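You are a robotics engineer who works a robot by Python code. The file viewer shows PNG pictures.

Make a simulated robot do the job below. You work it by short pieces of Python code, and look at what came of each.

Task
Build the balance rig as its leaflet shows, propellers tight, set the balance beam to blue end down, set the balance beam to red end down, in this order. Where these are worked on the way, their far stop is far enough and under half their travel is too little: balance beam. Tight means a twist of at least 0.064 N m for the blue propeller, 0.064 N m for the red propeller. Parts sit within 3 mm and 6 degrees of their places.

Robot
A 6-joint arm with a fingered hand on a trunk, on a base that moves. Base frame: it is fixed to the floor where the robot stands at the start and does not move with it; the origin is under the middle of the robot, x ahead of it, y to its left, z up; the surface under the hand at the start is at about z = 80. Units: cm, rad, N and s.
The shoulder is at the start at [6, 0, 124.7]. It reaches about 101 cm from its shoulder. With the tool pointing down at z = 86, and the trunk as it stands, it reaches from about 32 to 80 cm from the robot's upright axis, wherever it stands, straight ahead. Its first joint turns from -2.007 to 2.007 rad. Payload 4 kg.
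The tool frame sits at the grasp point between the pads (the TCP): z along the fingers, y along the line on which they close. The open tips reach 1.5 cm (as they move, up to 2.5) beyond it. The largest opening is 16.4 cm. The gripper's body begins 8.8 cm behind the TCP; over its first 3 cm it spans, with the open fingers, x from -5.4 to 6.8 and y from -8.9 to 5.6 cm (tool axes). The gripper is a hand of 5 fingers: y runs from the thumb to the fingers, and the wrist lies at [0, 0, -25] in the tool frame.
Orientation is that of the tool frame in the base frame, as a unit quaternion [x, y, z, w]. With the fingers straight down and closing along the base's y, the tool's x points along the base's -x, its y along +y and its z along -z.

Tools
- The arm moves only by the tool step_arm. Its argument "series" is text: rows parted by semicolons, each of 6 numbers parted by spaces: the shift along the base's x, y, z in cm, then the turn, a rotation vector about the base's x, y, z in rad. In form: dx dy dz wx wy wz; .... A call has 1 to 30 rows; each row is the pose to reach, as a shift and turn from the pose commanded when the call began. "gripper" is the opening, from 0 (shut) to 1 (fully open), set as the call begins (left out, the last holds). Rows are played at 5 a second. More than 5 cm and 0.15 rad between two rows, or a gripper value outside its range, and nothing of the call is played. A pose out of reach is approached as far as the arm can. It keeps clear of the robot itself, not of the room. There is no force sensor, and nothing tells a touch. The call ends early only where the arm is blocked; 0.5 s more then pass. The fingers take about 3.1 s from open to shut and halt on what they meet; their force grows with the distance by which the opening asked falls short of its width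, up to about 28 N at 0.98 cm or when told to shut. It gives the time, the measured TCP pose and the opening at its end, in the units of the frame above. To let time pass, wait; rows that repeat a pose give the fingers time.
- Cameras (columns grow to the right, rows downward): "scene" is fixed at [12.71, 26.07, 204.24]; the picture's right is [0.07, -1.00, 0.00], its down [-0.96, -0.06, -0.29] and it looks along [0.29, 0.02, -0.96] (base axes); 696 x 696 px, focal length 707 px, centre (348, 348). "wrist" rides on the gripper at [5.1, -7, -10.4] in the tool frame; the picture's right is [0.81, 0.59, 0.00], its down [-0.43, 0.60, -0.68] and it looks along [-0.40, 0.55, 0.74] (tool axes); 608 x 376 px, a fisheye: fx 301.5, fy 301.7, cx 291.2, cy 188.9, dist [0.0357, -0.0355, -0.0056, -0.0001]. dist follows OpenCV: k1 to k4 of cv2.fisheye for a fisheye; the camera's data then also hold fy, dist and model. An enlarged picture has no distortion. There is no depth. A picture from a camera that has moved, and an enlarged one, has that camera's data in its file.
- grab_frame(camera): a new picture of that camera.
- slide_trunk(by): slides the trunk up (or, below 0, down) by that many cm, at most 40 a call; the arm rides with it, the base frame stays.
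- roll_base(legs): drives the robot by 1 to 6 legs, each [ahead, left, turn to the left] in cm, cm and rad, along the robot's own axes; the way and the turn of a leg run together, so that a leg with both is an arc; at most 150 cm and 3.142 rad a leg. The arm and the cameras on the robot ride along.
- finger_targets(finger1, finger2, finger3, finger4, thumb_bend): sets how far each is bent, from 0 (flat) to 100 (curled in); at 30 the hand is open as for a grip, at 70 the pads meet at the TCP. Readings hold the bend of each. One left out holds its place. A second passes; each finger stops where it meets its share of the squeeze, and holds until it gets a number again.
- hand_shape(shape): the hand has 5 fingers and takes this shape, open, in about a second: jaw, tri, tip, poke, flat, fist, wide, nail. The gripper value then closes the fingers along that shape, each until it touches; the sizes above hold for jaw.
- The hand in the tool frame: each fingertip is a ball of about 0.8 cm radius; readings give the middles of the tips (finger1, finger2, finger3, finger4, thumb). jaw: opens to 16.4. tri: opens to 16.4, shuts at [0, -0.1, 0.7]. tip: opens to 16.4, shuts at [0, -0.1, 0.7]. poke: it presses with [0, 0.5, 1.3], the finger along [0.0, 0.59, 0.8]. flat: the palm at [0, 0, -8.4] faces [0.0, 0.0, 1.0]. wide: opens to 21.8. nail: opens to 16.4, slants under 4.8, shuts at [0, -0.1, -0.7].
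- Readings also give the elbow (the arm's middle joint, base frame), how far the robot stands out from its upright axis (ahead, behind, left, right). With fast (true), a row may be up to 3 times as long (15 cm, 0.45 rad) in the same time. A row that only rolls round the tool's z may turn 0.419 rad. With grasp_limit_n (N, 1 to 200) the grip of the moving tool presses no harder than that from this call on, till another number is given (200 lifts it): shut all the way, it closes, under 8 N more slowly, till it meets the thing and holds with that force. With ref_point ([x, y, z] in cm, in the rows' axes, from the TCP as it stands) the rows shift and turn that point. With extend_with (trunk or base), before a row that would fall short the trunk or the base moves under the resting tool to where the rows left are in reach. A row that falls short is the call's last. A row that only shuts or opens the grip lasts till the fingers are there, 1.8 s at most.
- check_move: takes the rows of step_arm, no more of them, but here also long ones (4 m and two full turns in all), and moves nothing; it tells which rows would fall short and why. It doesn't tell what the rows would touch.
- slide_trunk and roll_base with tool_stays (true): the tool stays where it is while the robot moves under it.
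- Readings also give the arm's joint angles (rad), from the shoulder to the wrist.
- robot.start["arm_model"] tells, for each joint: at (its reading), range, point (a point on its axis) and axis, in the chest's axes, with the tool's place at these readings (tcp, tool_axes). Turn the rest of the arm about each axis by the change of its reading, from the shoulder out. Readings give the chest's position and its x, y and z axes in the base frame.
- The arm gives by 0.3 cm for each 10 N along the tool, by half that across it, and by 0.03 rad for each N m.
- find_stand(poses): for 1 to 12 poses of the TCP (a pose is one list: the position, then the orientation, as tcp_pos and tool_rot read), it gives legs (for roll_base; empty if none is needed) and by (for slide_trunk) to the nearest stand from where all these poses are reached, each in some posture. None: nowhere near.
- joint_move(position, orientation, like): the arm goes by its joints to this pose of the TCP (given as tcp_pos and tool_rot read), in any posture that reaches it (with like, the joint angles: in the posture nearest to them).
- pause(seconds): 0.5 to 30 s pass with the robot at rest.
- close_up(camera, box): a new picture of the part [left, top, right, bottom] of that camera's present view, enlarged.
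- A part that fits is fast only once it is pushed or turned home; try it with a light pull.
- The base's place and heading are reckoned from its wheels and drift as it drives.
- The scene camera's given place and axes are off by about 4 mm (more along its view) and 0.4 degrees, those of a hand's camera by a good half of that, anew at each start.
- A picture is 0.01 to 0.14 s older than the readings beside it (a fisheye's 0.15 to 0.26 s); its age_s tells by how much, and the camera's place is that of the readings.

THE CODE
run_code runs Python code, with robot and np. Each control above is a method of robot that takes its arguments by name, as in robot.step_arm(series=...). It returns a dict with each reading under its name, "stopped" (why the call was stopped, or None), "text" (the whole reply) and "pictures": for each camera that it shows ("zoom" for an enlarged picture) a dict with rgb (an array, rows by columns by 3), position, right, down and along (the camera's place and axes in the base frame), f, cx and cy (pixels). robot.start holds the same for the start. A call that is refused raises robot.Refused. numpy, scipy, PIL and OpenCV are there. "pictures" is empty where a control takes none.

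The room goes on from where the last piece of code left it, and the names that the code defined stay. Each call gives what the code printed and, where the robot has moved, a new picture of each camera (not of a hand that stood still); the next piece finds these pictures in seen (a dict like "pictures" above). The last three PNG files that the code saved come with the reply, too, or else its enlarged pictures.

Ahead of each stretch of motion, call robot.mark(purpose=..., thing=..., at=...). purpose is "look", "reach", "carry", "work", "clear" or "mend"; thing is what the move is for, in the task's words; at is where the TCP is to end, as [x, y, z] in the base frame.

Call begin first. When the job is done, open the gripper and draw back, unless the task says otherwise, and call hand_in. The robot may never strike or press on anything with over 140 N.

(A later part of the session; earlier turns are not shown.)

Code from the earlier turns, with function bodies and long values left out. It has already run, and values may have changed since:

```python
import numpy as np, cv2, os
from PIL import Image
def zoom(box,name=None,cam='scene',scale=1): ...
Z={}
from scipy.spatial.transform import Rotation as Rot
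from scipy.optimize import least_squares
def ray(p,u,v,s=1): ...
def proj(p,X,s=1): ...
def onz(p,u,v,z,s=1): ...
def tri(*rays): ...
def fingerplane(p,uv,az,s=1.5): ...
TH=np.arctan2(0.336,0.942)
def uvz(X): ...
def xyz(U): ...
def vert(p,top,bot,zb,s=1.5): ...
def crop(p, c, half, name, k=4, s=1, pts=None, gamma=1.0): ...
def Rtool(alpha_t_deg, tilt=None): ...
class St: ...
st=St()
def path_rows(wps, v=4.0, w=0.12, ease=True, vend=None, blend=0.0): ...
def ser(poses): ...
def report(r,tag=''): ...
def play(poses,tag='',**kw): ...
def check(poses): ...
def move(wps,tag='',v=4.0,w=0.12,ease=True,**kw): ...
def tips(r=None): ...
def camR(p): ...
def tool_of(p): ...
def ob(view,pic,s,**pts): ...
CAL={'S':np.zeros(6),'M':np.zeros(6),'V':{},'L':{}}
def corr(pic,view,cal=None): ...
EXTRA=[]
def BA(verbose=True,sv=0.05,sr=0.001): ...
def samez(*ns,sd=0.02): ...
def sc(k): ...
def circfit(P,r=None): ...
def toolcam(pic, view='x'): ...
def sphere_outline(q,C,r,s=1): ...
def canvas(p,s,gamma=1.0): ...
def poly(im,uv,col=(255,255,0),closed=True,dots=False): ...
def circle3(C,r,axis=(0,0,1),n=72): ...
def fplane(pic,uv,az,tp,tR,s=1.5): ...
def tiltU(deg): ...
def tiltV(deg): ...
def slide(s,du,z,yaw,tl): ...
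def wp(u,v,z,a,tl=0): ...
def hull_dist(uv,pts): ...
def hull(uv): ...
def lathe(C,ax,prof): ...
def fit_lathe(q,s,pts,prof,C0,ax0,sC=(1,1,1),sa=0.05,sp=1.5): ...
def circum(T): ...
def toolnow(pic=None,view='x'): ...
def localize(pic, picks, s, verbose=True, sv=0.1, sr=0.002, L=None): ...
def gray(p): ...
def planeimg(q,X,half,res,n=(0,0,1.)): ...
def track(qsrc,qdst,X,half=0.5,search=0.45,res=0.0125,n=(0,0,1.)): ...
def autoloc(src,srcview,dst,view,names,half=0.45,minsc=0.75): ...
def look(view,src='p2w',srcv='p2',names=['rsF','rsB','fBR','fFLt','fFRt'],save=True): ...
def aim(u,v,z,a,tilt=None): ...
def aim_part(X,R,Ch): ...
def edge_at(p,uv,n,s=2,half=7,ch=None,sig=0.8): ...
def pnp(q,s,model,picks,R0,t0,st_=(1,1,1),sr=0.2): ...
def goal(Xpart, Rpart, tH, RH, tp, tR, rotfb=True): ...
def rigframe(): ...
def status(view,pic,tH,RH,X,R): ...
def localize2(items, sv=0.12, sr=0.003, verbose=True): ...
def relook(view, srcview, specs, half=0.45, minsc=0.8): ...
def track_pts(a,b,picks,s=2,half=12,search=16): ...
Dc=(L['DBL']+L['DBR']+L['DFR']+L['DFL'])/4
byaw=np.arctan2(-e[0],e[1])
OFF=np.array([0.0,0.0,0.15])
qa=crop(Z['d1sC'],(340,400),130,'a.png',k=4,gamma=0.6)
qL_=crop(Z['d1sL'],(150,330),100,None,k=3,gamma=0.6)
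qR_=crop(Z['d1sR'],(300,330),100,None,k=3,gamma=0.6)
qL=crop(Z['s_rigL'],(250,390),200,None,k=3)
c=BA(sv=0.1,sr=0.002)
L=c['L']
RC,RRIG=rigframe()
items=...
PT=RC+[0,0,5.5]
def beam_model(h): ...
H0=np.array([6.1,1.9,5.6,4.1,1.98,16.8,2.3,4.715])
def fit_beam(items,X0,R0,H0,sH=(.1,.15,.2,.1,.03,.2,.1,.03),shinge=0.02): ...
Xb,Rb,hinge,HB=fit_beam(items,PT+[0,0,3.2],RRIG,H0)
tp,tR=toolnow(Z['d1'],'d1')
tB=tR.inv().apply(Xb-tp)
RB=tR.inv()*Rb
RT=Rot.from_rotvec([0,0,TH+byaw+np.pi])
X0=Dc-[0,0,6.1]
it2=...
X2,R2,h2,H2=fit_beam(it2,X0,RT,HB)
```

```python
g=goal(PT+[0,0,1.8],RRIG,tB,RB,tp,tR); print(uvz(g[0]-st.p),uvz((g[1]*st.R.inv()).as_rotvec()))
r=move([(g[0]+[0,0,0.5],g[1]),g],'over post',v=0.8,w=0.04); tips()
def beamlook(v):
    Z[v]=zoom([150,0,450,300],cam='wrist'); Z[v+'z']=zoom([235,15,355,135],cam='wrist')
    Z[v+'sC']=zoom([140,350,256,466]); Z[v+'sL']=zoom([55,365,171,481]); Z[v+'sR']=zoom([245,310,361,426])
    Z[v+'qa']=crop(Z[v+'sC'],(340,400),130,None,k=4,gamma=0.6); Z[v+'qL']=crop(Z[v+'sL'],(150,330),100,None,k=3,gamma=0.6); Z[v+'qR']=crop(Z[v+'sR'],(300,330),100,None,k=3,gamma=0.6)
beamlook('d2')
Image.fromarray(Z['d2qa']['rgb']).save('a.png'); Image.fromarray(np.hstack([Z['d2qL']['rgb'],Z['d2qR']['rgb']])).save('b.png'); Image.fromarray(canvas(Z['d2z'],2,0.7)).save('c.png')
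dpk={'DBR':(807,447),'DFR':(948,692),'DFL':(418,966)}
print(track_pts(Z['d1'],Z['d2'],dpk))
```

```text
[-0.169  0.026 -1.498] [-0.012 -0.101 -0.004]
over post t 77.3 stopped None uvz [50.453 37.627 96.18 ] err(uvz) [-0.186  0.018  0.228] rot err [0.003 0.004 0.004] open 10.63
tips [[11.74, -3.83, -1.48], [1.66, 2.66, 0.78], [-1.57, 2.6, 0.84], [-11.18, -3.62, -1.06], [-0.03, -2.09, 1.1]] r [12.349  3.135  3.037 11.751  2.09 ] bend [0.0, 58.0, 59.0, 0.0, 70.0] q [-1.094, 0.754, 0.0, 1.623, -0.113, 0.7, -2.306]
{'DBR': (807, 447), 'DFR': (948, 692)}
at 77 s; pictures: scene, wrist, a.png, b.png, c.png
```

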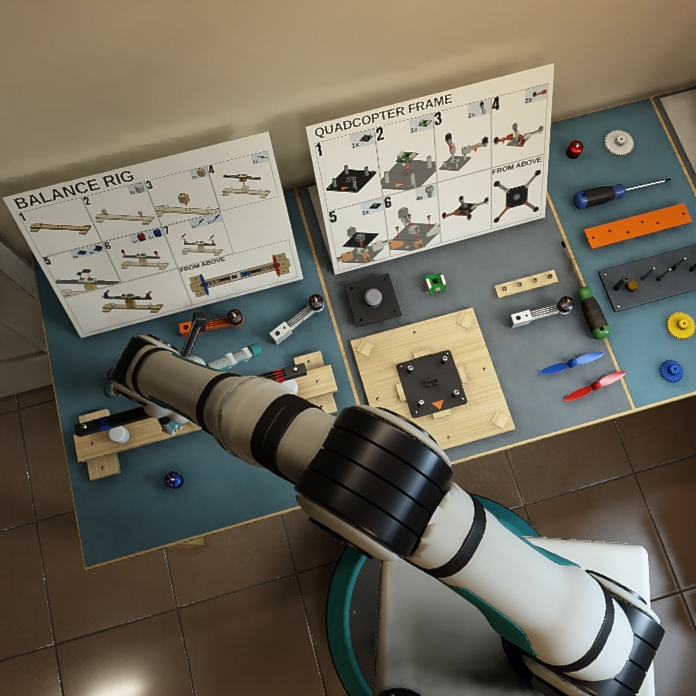

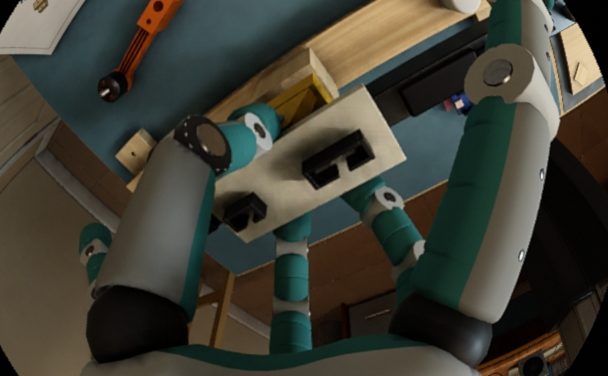

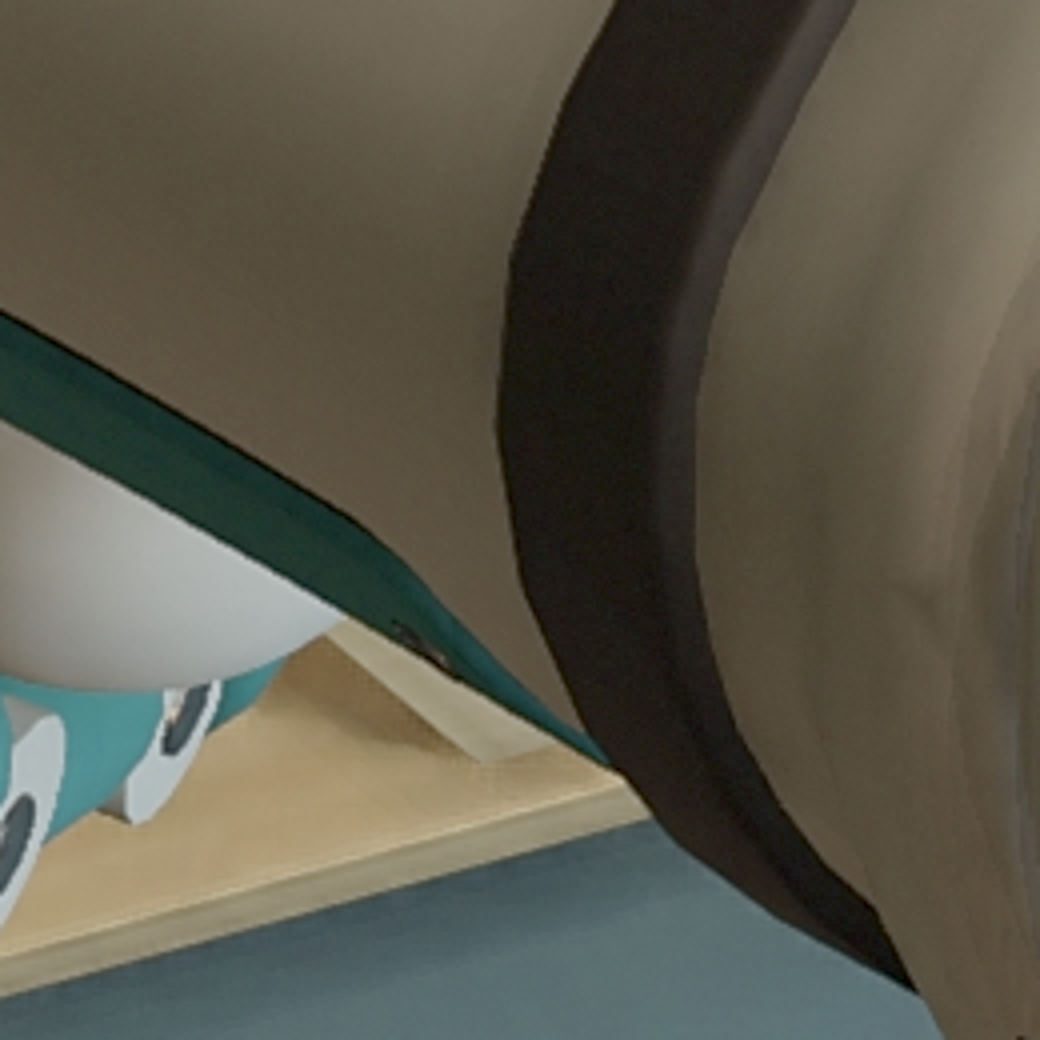

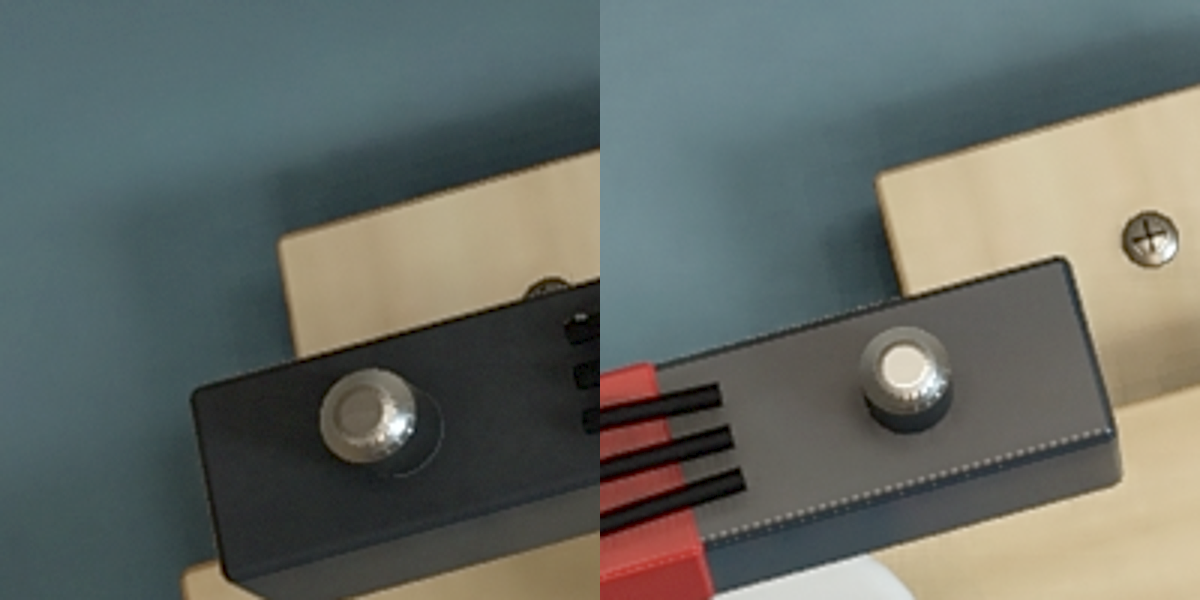

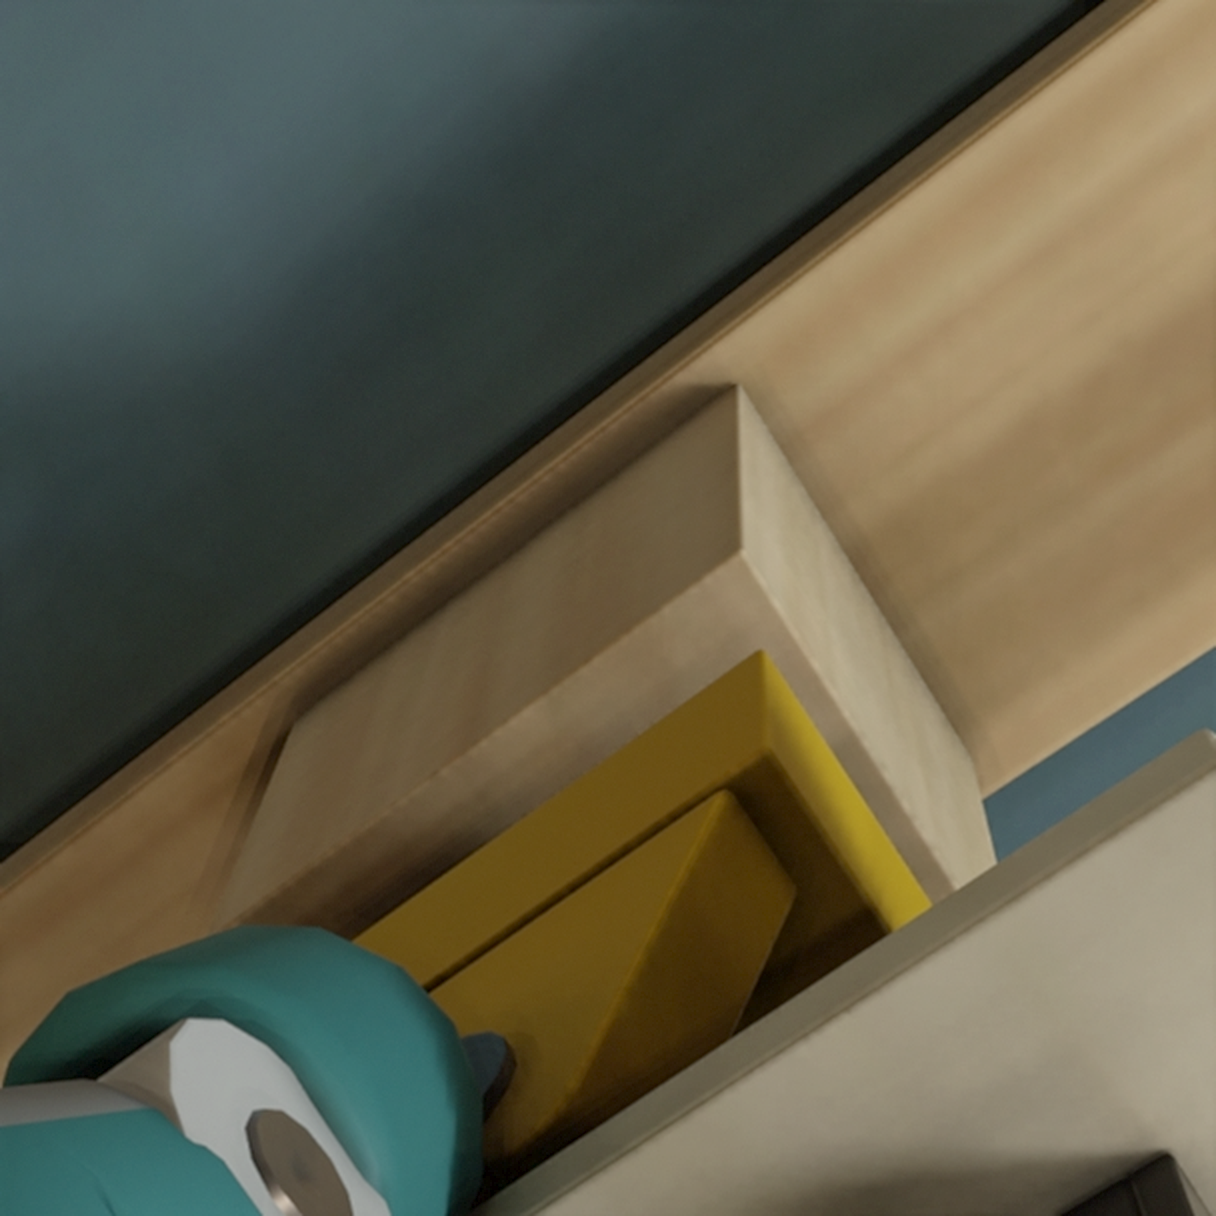

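```python
Mb={k:np.array(v,float) for k,v in beam_model(HB).items()}; piv=np.array([0,0,HB[3]])
Mh={k:(v if k[0]=='K' or k=='ax' else piv+Rot.from_rotvec([hinge,0,0]).apply(v-piv)) for k,v in Mb.items()}
def beamloc(v,wp,sp):
    def f(e):
        cal=dict(CAL); cal['V']={'t':e}; out=[]
        for pic,s,picks in wp:
            q=corr(pic,'t',cal); out+=[(proj(q,CAL['L'][k],s)-np.array(uv))/1.5 for k,uv in picks.items()]
        tp,tR=tool_of(Z[v]); tp=tp+e[:3]; tR=Rot.from_rotvec(e[3:])*tR
        for pic,k,uv in sp: out.append((proj(corr(pic,'S'),tp+tR.apply(tB+RB.apply(Mh[k])))-np.array(uv))/2)
        return np.r_[np.concatenate(out),e[:3]/0.12,e[3:]/0.003]
    r=least_squares(f,np.zeros(6),x_scale=[1,1,1,.02,.02,.02]); print('res',r.fun.round(1)); CAL['V'][v]=r.x
    return status(v,Z[v],tB,RB,PT,RRIG)
u_,s_=track(corr(Z['d1'],'d1'),corr(Z['d2'],'none'),CAL['L']['lsB'],0.35); print(u_,s_)
wp=[(Z['d2z'],2,{'QBRb':(737,384),'QBR':(743,553)})]+([(Z['d2'],1,{'lsB':u_})] if s_>0.8 else [])
tp,tR,o,a=beamloc('d2',wp,[(Z['d2qL'],'bp',(360,409)),(Z['d2qR'],'rp',(304,366))])
```

```text
[  5.535 335.315] 0.6646485328674316
res [ 0.7  0.1 -0.5 -0.5  0.7 -0.4 -0.4 -0.2 -0.5  0.4 -0.4 -0.4 -0.  -0.2]
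part off [-0.211 -0.03   1.712] rot [-0.005  0.003  0.004] tool-cmd [-0.143 -0.011  0.175]
at 77 s; pictures: none, as the robot has not moved
```

```python
d=xyz([0.13,0.03,0])
r=play([(st.p+d*0.6+[0,0,-0.05],st.R),(st.p+d+[0,0,-0.15],st.R),(st.p+d+[0,0,-0.35],st.R),(st.p+d+[0,0,-0.6],st.R)],'engage')
def beamtrack(v,src='d2'):
    beamlook(v)
    wpk={}
    for k in ['QBRb','QBR']:
        u_,s_=track(corr(Z[src+'z'],src),corr(Z[v+'z'],'none'),CAL['L'][k],0.3); print(k,u_*2+.5,round(s_,2))
        if s_>0.75: wpk[k]=u_*2+.5
    a1=track_pts(Z[src+'qL'],Z[v+'qL'],{'bp':(360,409)},s=1,half=60,search=60); a2=track_pts(Z[src+'qR'],Z[v+'qR'],{'rp':(304,366)},s=1,half=60,search=60); print(a1,a2)
    print('in hand',track_pts(Z['d1'],Z[v],dpk),track_pts(Z['d2z'],Z[v+'z'],{'c':(722,792),'KBRt':(770,752)},search=30))
    Image.fromarray(canvas(Z[v+'z'],1.5,0.7)).save('c.png')
    return beamloc(v,[(Z[v+'z'],2,wpk)],[(Z[v+'qL'],'bp',x) for x in a1.values()]+[(Z[v+'qR'],'rp',x) for x in a2.values()])
tp,tR,o,a=beamtrack('d3')
```

```text
engage t 78.4 stopped None uvz [50.841 37.701 95.54 ] err(uvz) [0.071 0.062 0.188] rot err [0.003 0.004 0.004] open 10.63
QBRb [756.63  418.221] 0.99
QBR [763.328 598.461] 0.98
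{'bp': (371, 395)} {'rp': (294, 359)}
in hand {'DBR': (807, 448), 'DFR': (948, 692)} {'c': (722, 792), 'KBRt': (771, 752)}
res [-0.5  0.4  1.4 -1.   1.2 -0.3  0.8 -0.2 -0.5 -0.6  0.4 -0.7 -0.  -0.4]
part off [0.017 0.011 1.201] rot [-0.007  0.002  0.003] tool-cmd [-0.047  0.011  0.264]
at 78 s; pictures: scene, wrist, c.png
```

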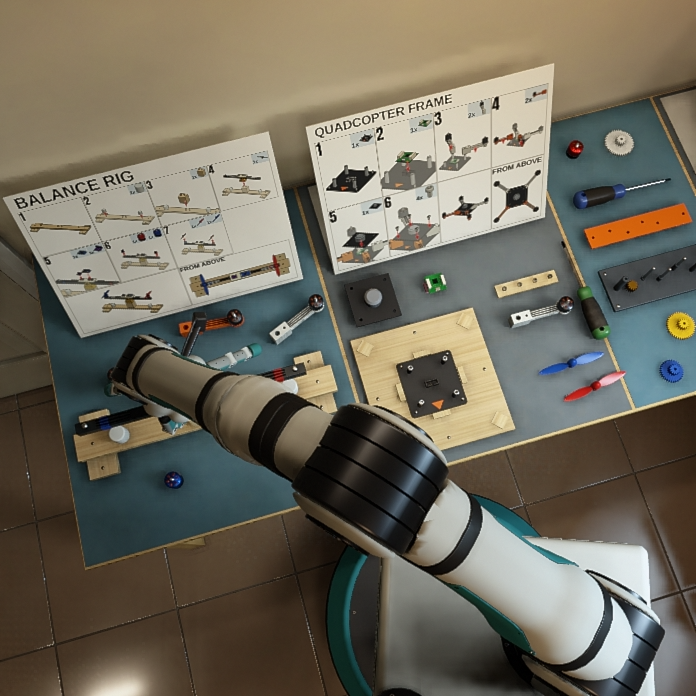

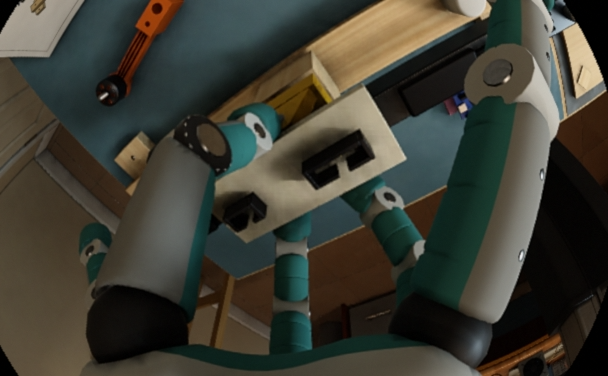

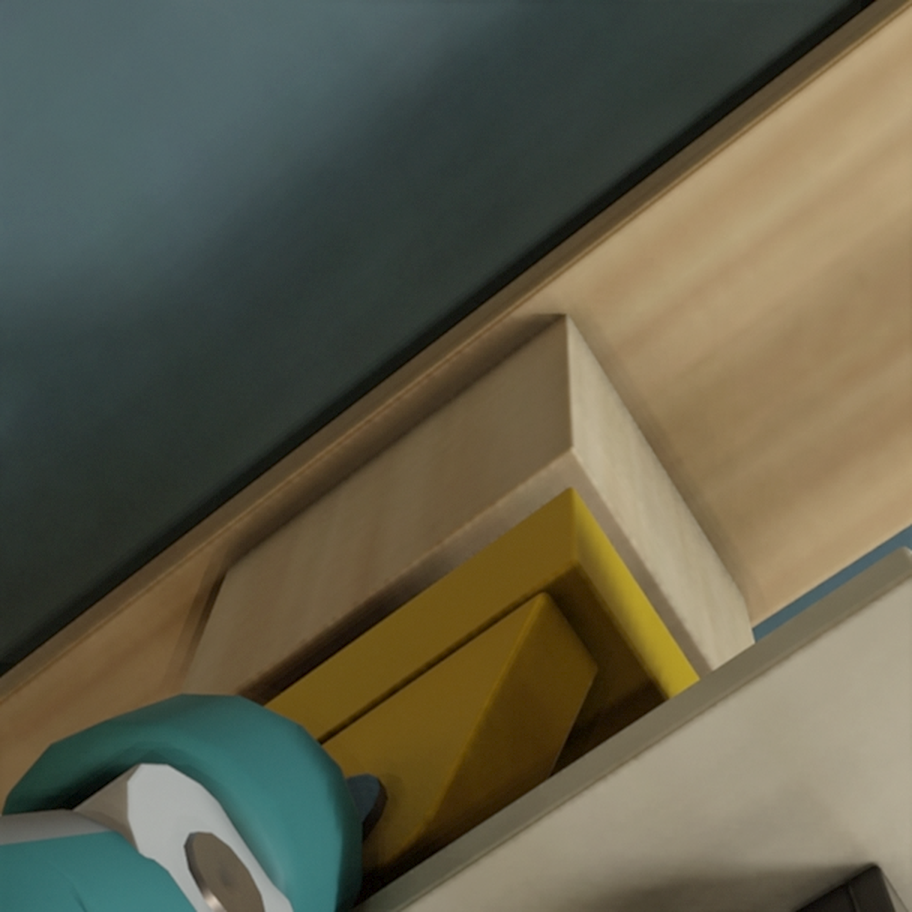

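```python
r=move([(st.p+[0,0,-0.9],st.R)],'slide',v=0.45)
ez=uvz(np.array(r['tcp_pos'])-st.p)[2]
if ez<0.55:
    r=move([(st.p+[0,0,-1.25],st.R)],'press',v=0.45)
tp,tR,o,a=beamtrack('d4','d3' if False else 'd2'); tips()
```

```text
slide t 79.6 stopped None uvz [50.675 37.622 94.74 ] err(uvz) [-0.095 -0.016  0.288] rot err [0.003 0.004 0.004] open 10.63
press t 81.0 stopped None uvz [50.836 37.628 94.33 ] err(uvz) [ 0.067 -0.01   1.128] rot err [ 0.002 -0.002 -0.002] open 10.63
QBRb [769.493 458.274] 0.99
QBR [776.557 634.493] 0.88
{'bp': (418, 414)} {'rp': (308, 391)}
in hand {'DBR': (816, 450), 'DFR': (958, 696)} {'c': (735, 799), 'KBRt': (784, 759)}
res [-0.3 -3.  -1.7  4.4 -3.   1.1 -1.5  0.7 -0.6 -0.2  2.7  1.1 -3.   0.4]
part off [0.059 0.032 0.228] rot [-0.003 -0.011  0.002] tool-cmd [-0.085  0.01   1.444]
tips [[11.74, -3.83, -1.48], [1.95, 2.49, 0.82], [-1.64, 2.34, 0.7], [-11.18, -3.62, -1.06], [0.05, -1.99, 1.06]] r [12.349  3.163  2.857 11.751  1.991] bend [0.0, 58.0, 60.0, 0.0, 70.0] q [-1.096, 0.803, 0.0, 1.597, -0.124, 0.677, -2.292]
at 81 s; pictures: scene, wrist, c.png
```

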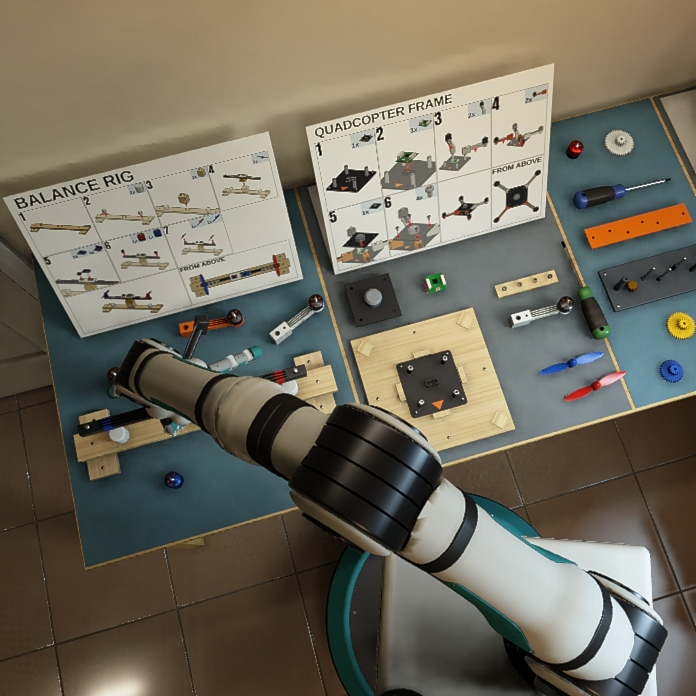

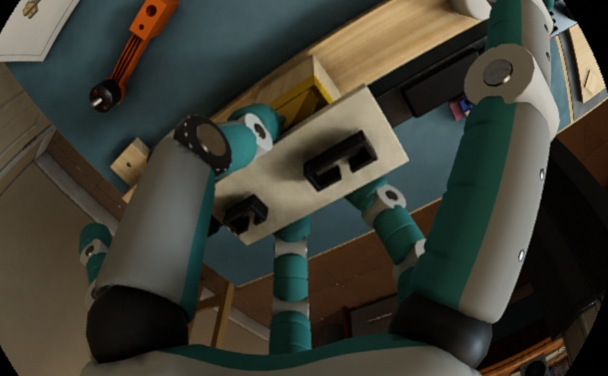

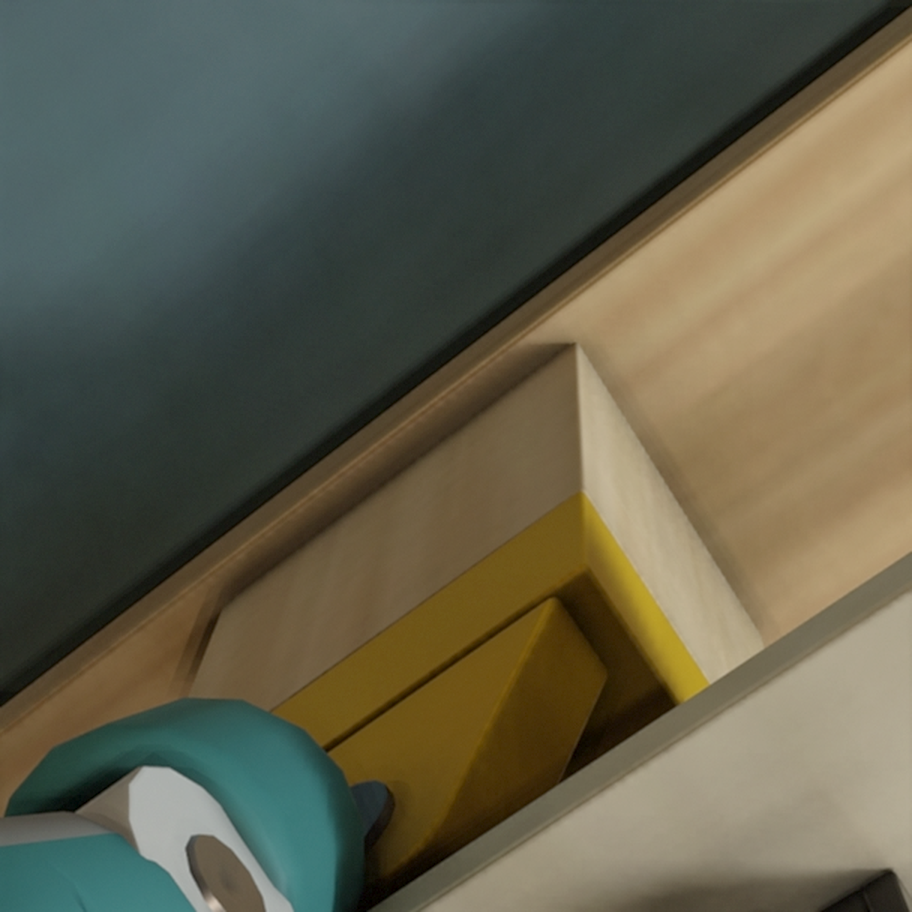

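```python
robot.mark(purpose='work',thing='balance beam: light pull',at=np.round(st.p+[0,0,1.4],1).tolist())
r=move([(st.p+[0,0,1.45],st.R)],'pull',v=0.5); tips()
beamlook('d5'); Image.fromarray(canvas(Z['d5z'],1.5,0.7)).save('c.png')
print(track_pts(Z['d2qL'],Z['d5qL'],{'bp':(360,409)},s=1,half=60,search=70),track_pts(Z['d2qR'],Z['d5qR'],{'rp':(304,366)},s=1,half=60,search=60))
Image.fromarray(canvas(Z['d5'],2,0.5)).save('a.png')
```

```text
pull t 82.2 stopped None uvz [50.786 37.519 94.49 ] err(uvz) [ 0.017 -0.12  -0.162] rot err [-0.001 -0.001  0.001] open 10.63
tips [[11.74, -3.83, -1.48], [1.78, 2.54, 0.69], [-1.73, 2.39, 0.79], [-11.18, -3.62, -1.06], [-0.05, -2.04, 1.11]] r [12.349  3.102  2.95  11.751  2.041] bend [0.0, 58.0, 59.0, 0.0, 70.0] q [-1.096, 0.785, 0.0, 1.614, -0.127, 0.674, -2.29]
{'bp': (416, 412)} {'rp': (311, 396)}
at 82 s; pictures: scene, wrist, c.png, a.png
```

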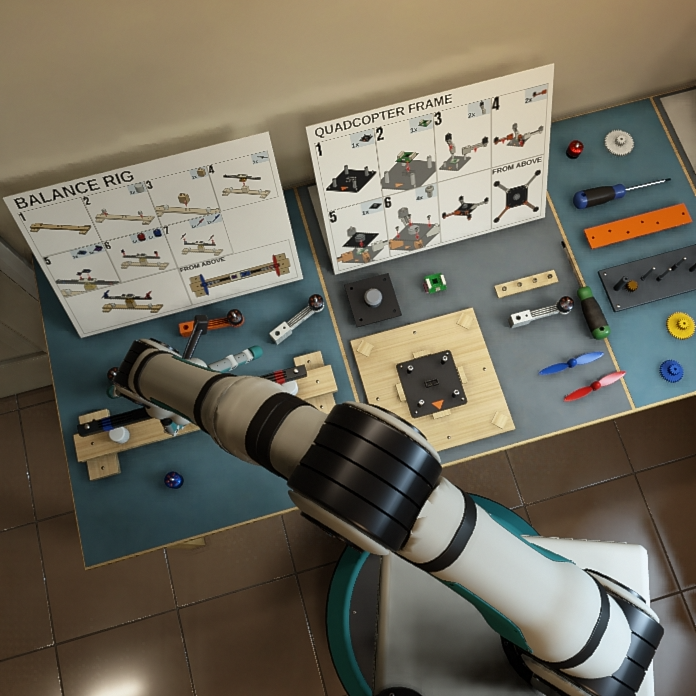

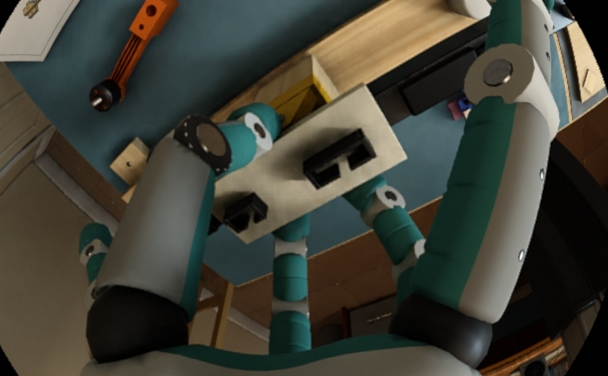

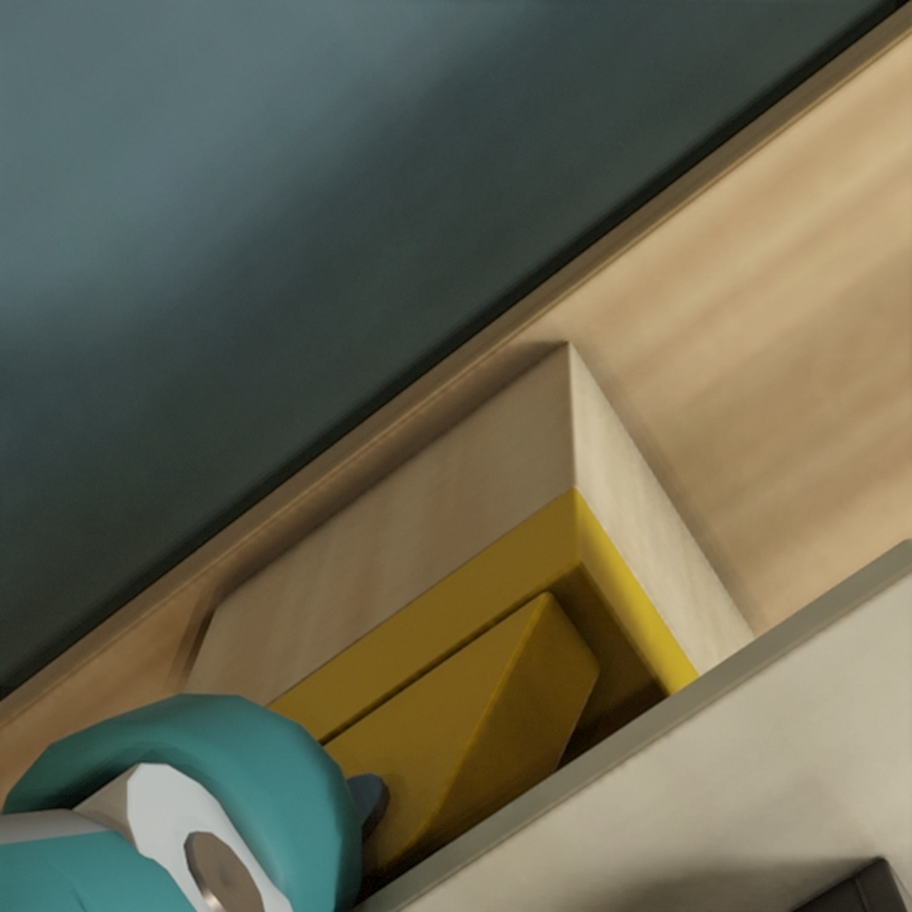

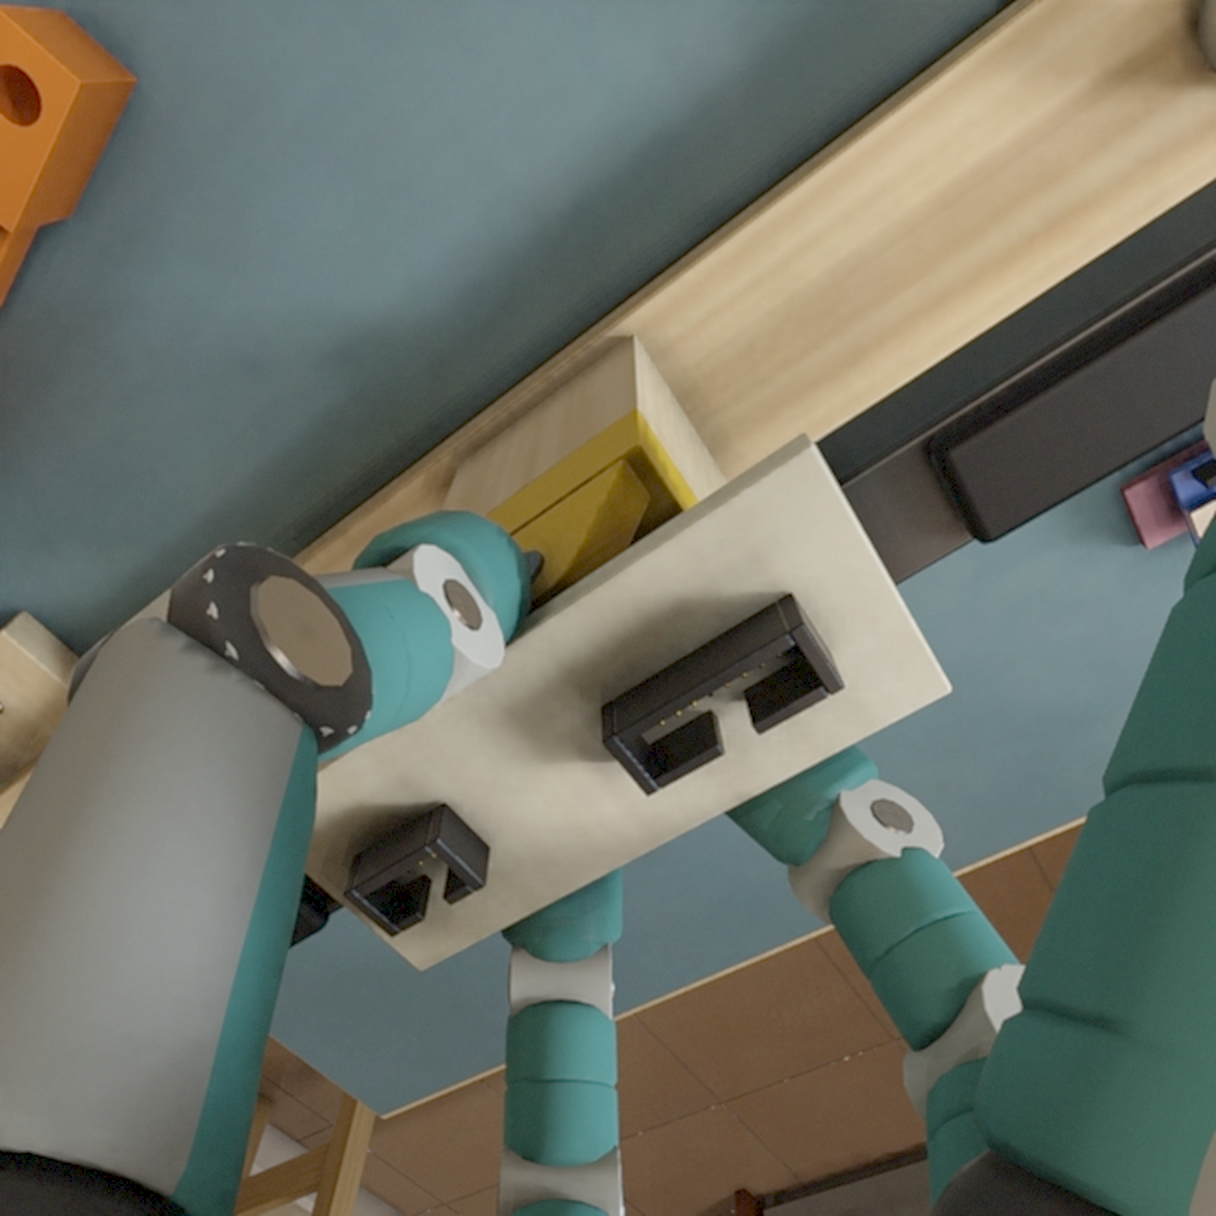

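```python
PIV=PT+[0,0,HB[3]]; UR=RRIG.apply([1,0,0.]); VR=RRIG.apply([0,1,0.])
robot.mark(purpose='work',thing='balance beam: try the pivot',at=np.round(st.p,1).tolist())
r=play([(st.p+[0,0,-0.4],st.R)],'unload'); beamlook('d6')
def about(p,R,ang,C=None,ax=None):
    Q=Rot.from_rotvec((UR if ax is None else ax)*ang); C=PIV if C is None else C; return (C+Q.apply(p-C),Q*R)
p0,R0_=st.p.copy(),st.R
r=play([about(p0,R0_,a) for a in (-0.015,-0.035,-0.05,-0.06)],'rock'); beamlook('d7'); tips()
pts_={'DBR':(813,441),'DFR':(951,690),'DFL':(421,969),'esc1':(940,452),'esc2':(986,538),'s1':(790,598),'s2':(392,932)}
a=track_pts(Z['d5'],Z['d6'],pts_);b_=track_pts(Z['d5'],Z['d7'],pts_,search=30); print(a,b_)
for v in ['d6','d7']:
    a1=track_pts(Z['d2qL'],Z[v+'qL'],{'bp':(360,409)},s=1,half=60,search=120); a2=track_pts(Z['d2qR'],Z[v+'qR'],{'rp':(304,366)},s=1,half=60,search=100); print(v,a1,a2)
Image.fromarray(canvas(Z['d7'],2,0.5)).save('a.png')
```

```text
unload t 82.6 stopped None uvz [50.783 37.509 94.45 ] err(uvz) [ 0.014 -0.129  0.198] rot err [ 0.001 -0.005  0.005] open 10.63
rock t 83.7 stopped None uvz [50.751 37.776 94.46 ] err(uvz) [-0.019  0.021  0.218] rot err [ 0.001 -0.003 -0.   ] open 10.63
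tips [[11.74, -3.83, -1.48], [1.78, 2.54, 0.69], [-1.72, 2.27, 0.83], [-11.18, -3.62, -1.06], [-0.05, -2.04, 1.11]] r [12.349  3.102  2.848 11.751  2.041] bend [0.0, 58.0, 60.0, 0.0, 70.0] q [-1.117, 0.812, 0.0, 1.571, -0.185, 0.738, -2.234]
{'DBR': (811, 441), 'DFR': (949, 689), 'DFL': (419, 968), 'esc1': (938, 451), 'esc2': (984, 537), 's1': (788, 597), 's2': (390, 931)} {'DBR': (810, 439), 'DFR': (948, 688), 'DFL': (419, 972), 'esc1': (936, 450), 'esc2': (982, 536), 's1': (788, 596), 's2': (391, 935)}
d6 {'bp': (416, 411)} {'rp': (312, 397)}
d7 {'bp': (433, 426)} {'rp': (301, 381)}
at 84 s; pictures: scene, wrist, a.png
```

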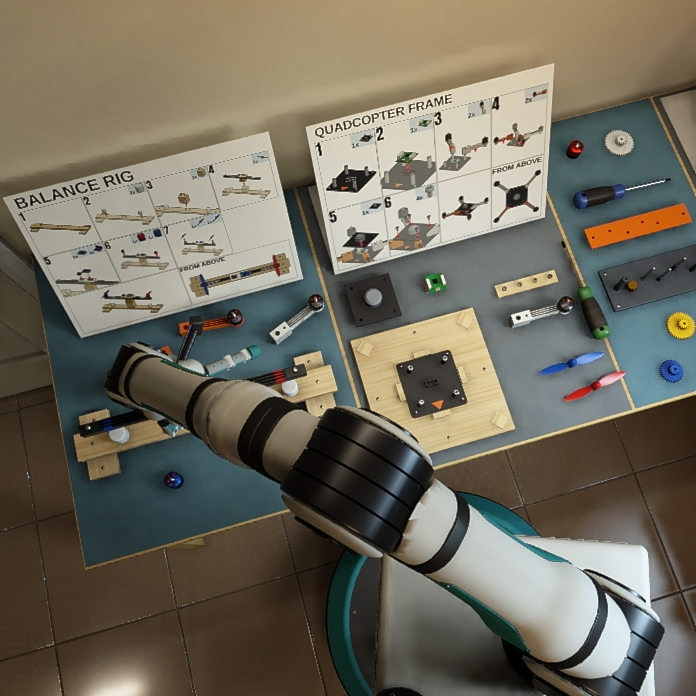

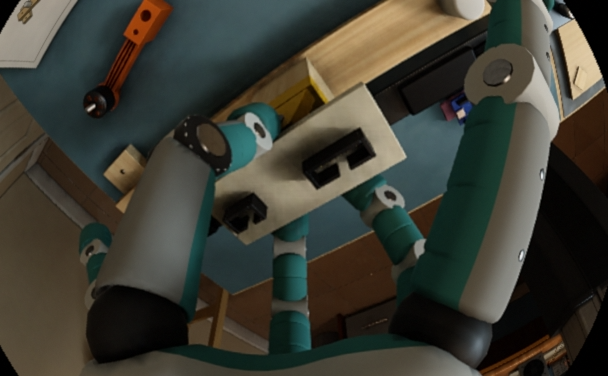

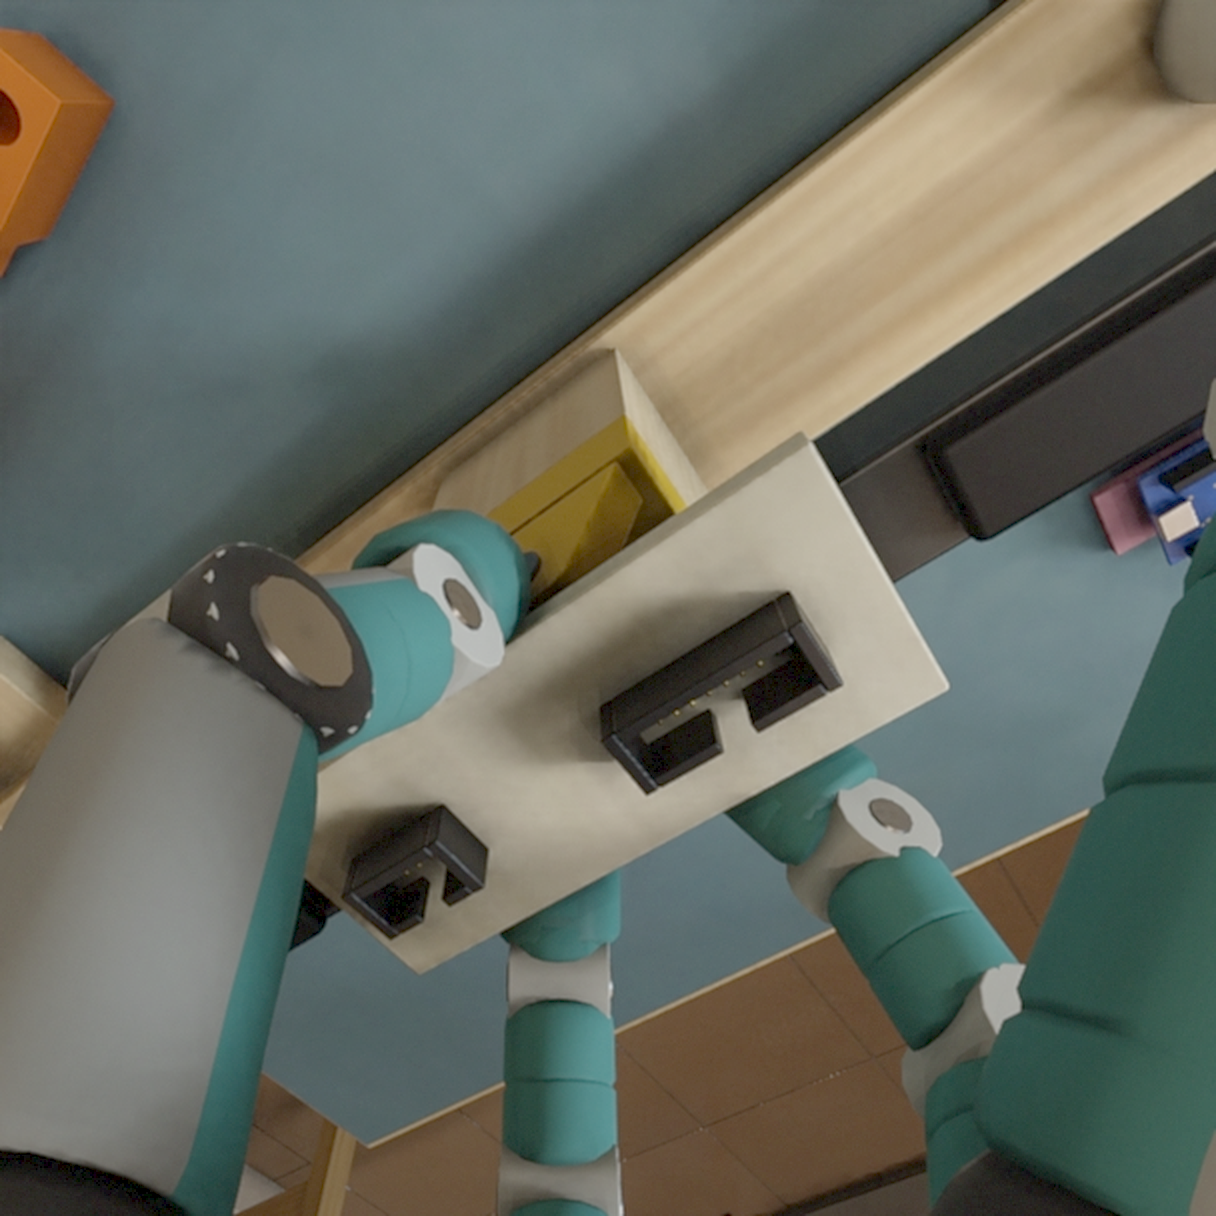

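```python
import inspect
print({k:uvz(v).round(2).tolist() for k,v in CAL['L'].items()})
print(OFF, CAL['S'],CAL['M'])
```

```text
{'DBL': [67.1, -11.37, 86.11], 'DBR': [68.16, -20.75, 86.13], 'DFL': [63.21, -11.77, 86.11], 'DFR': [64.2, -21.13, 86.13], 'KAX': [63.76, -16.89, 82.98], 'KFLb': [63.43, -14.0, 79.99], 'KFLt': [63.44, -13.98, 81.77], 'KFRb': [63.91, -18.94, 79.98], 'KFRt': [63.92, -18.93, 81.8], 'QBL': [52.48, 40.0, 88.23], 'QBR': [52.47, 35.06, 88.24], 'QBRb': [52.48, 35.05, 82.81], 'QFR': [48.51, 35.05, 88.23], 'axle': [63.08, -14.68, 84.1], 'bBL': [41.87, 26.17, 81.32], 'bFL': [39.14, 26.2, 81.4], 'bFR': [39.15, 21.81, 81.39], 'bp1': [40.03, 22.41, 81.44], 'bp2': [40.49, 22.83, 81.44], 'bp3': [40.68, 22.64, 81.44], 'bp4': [40.68, 24.64, 81.44], 'bpeg': [66.25, -31.41, 85.49], 'bshaft': [40.75, 45.68, 83.26], 'dBR': [67.51, -19.18, 86.12], 'dFR': [63.58, -19.38, 86.12], 'fBR': [56.26, 15.53, 81.27], 'fFLb': [44.81, 20.41, 80.01], 'fFLt': [44.77, 20.48, 81.26], 'fFRt': [44.81, 15.53, 81.26], 'gFL': [44.73, 59.5, 81.28], 'gFR': [44.74, 54.62, 81.26], 'jBR': [56.78, -13.69, 80.73], 'js1': [45.09, -12.0, 80.86], 'js2': [55.07, -1.98, 80.86], 'kFRb': [63.47, -17.16, 80.0], 'kFRt': [63.5, -17.14, 81.96], 'lc': [73.31, -27.08, 85.93], 'lj': [70.44, -22.05, 81.05], 'lm1': [71.34, -31.07, 82.48], 'lm2': [71.31, -23.13, 82.48], 'lsB': [54.78, 57.08, 81.42], 'lsF': [46.17, 57.09, 81.42], 'lsM': [50.44, 57.54, 82.92], 'oBR': [65.74, -59.36, 81.46], 'oFLb': [61.79, 44.76, 80.0], 'oFR': [61.78, -59.35, 81.46], 'oFRb': [62.48, 41.41, 80.0], 'oh': [63.76, -58.35, 81.47], 'pBL': [41.49, 17.66, 81.33], 'pFL': [39.56, 17.68, 81.4], 'pFR': [39.54, 15.34, 81.4], 'pegB': [50.47, 38.83, 84.15], 'pegL': [50.48, 52.57, 83.73], 'pegS': [50.5, 36.24, 84.09], 'pin1': [40.75, -6.32, 81.88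], 'pin2': [49.42, -6.31, 81.83], 'plBL': [52.73, 60.46, 82.75], 'plFL': [48.11, 60.52, 82.61], 'poBL': [36.04, 42.28, 85.43], 'poBR': [36.12, 37.33, 85.43], 'poBig': [34.06, 41.09, 86.85], 'poFL': [32.08, 42.22, 85.43], 'poFLb': [32.08, 42.21, 79.98], 'poFR': [32.17, 37.27, 85.4], 'poFRb': [32.16, 37.26, 79.98], 'poSm': [34.11, 38.48, 86.83], 'pp1': [39.88, 16.83, 81.46], 'pp2': [40.78, 16.15, 81.46], 'pp3': [40.84, 16.94, 81.46], 'pp4': [40.25, 15.65, 81.46], 'rsB': [54.8, 18.01, 81.41], 'rsF': [46.2, 18.0, 81.42], 'rsM': [50.5, 17.54, 82.92], 'rshaft': [82.89, -43.79, 82.67], 's1': [58.67, -29.48, 81.3], 's2': [58.67, -26.49, 81.29], 's3': [58.65, -23.5, 81.29], 's4': [58.64, -20.48, 81.29], 'so1': [41.89, -5.19, 83.8], 'so2': [48.27, -5.18, 83.8], 'so3': [48.26, 1.19, 83.79], 'stBL': [59.83, -19.09, 80.5], 'stBR': [59.84, -30.89, 80.48], 'stFL': [57.47, -19.09, 80.48], 'stFR': [57.5, -30.93, 80.49], 'tri1': [41.65, -3.11, 81.21], 'uBR': [40.88, 25.36, 81.7], 'uFL': [40.13, 26.21, 81.86], 'wBL': [61.51, 23.49, 82.7], 'wFL': [60.01, 22.68, 82.63], 'wFLb': [59.91, 22.79, 80.02], 'wh': [61.12, 22.16, 82.75]}
[0.   0.   0.15] [ 0.016 -0.009 -0.42   0.     0.005  0.001] [ 0.078 -0.066 -0.045 -0.002  0.002  0.   ]
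at 84 s; pictures: none, as the robot has not moved
```

```python
from PIL import Image
s=robot.grab_frame(camera='scene'); w=robot.grab_frame(camera='wrist')
print(s['text'][:1500])
Image.fromarray(s['pictures']['scene']['rgb']).resize((1392,1392),Image.LANCZOS).save('s_now.png')
Image.fromarray(w['pictures']['wrist']['rgb']).resize((1216,752),Image.LANCZOS).save('w_now.png')
```

```text
taken
at 84 s; pictures: s_now.png, w_now.png
```

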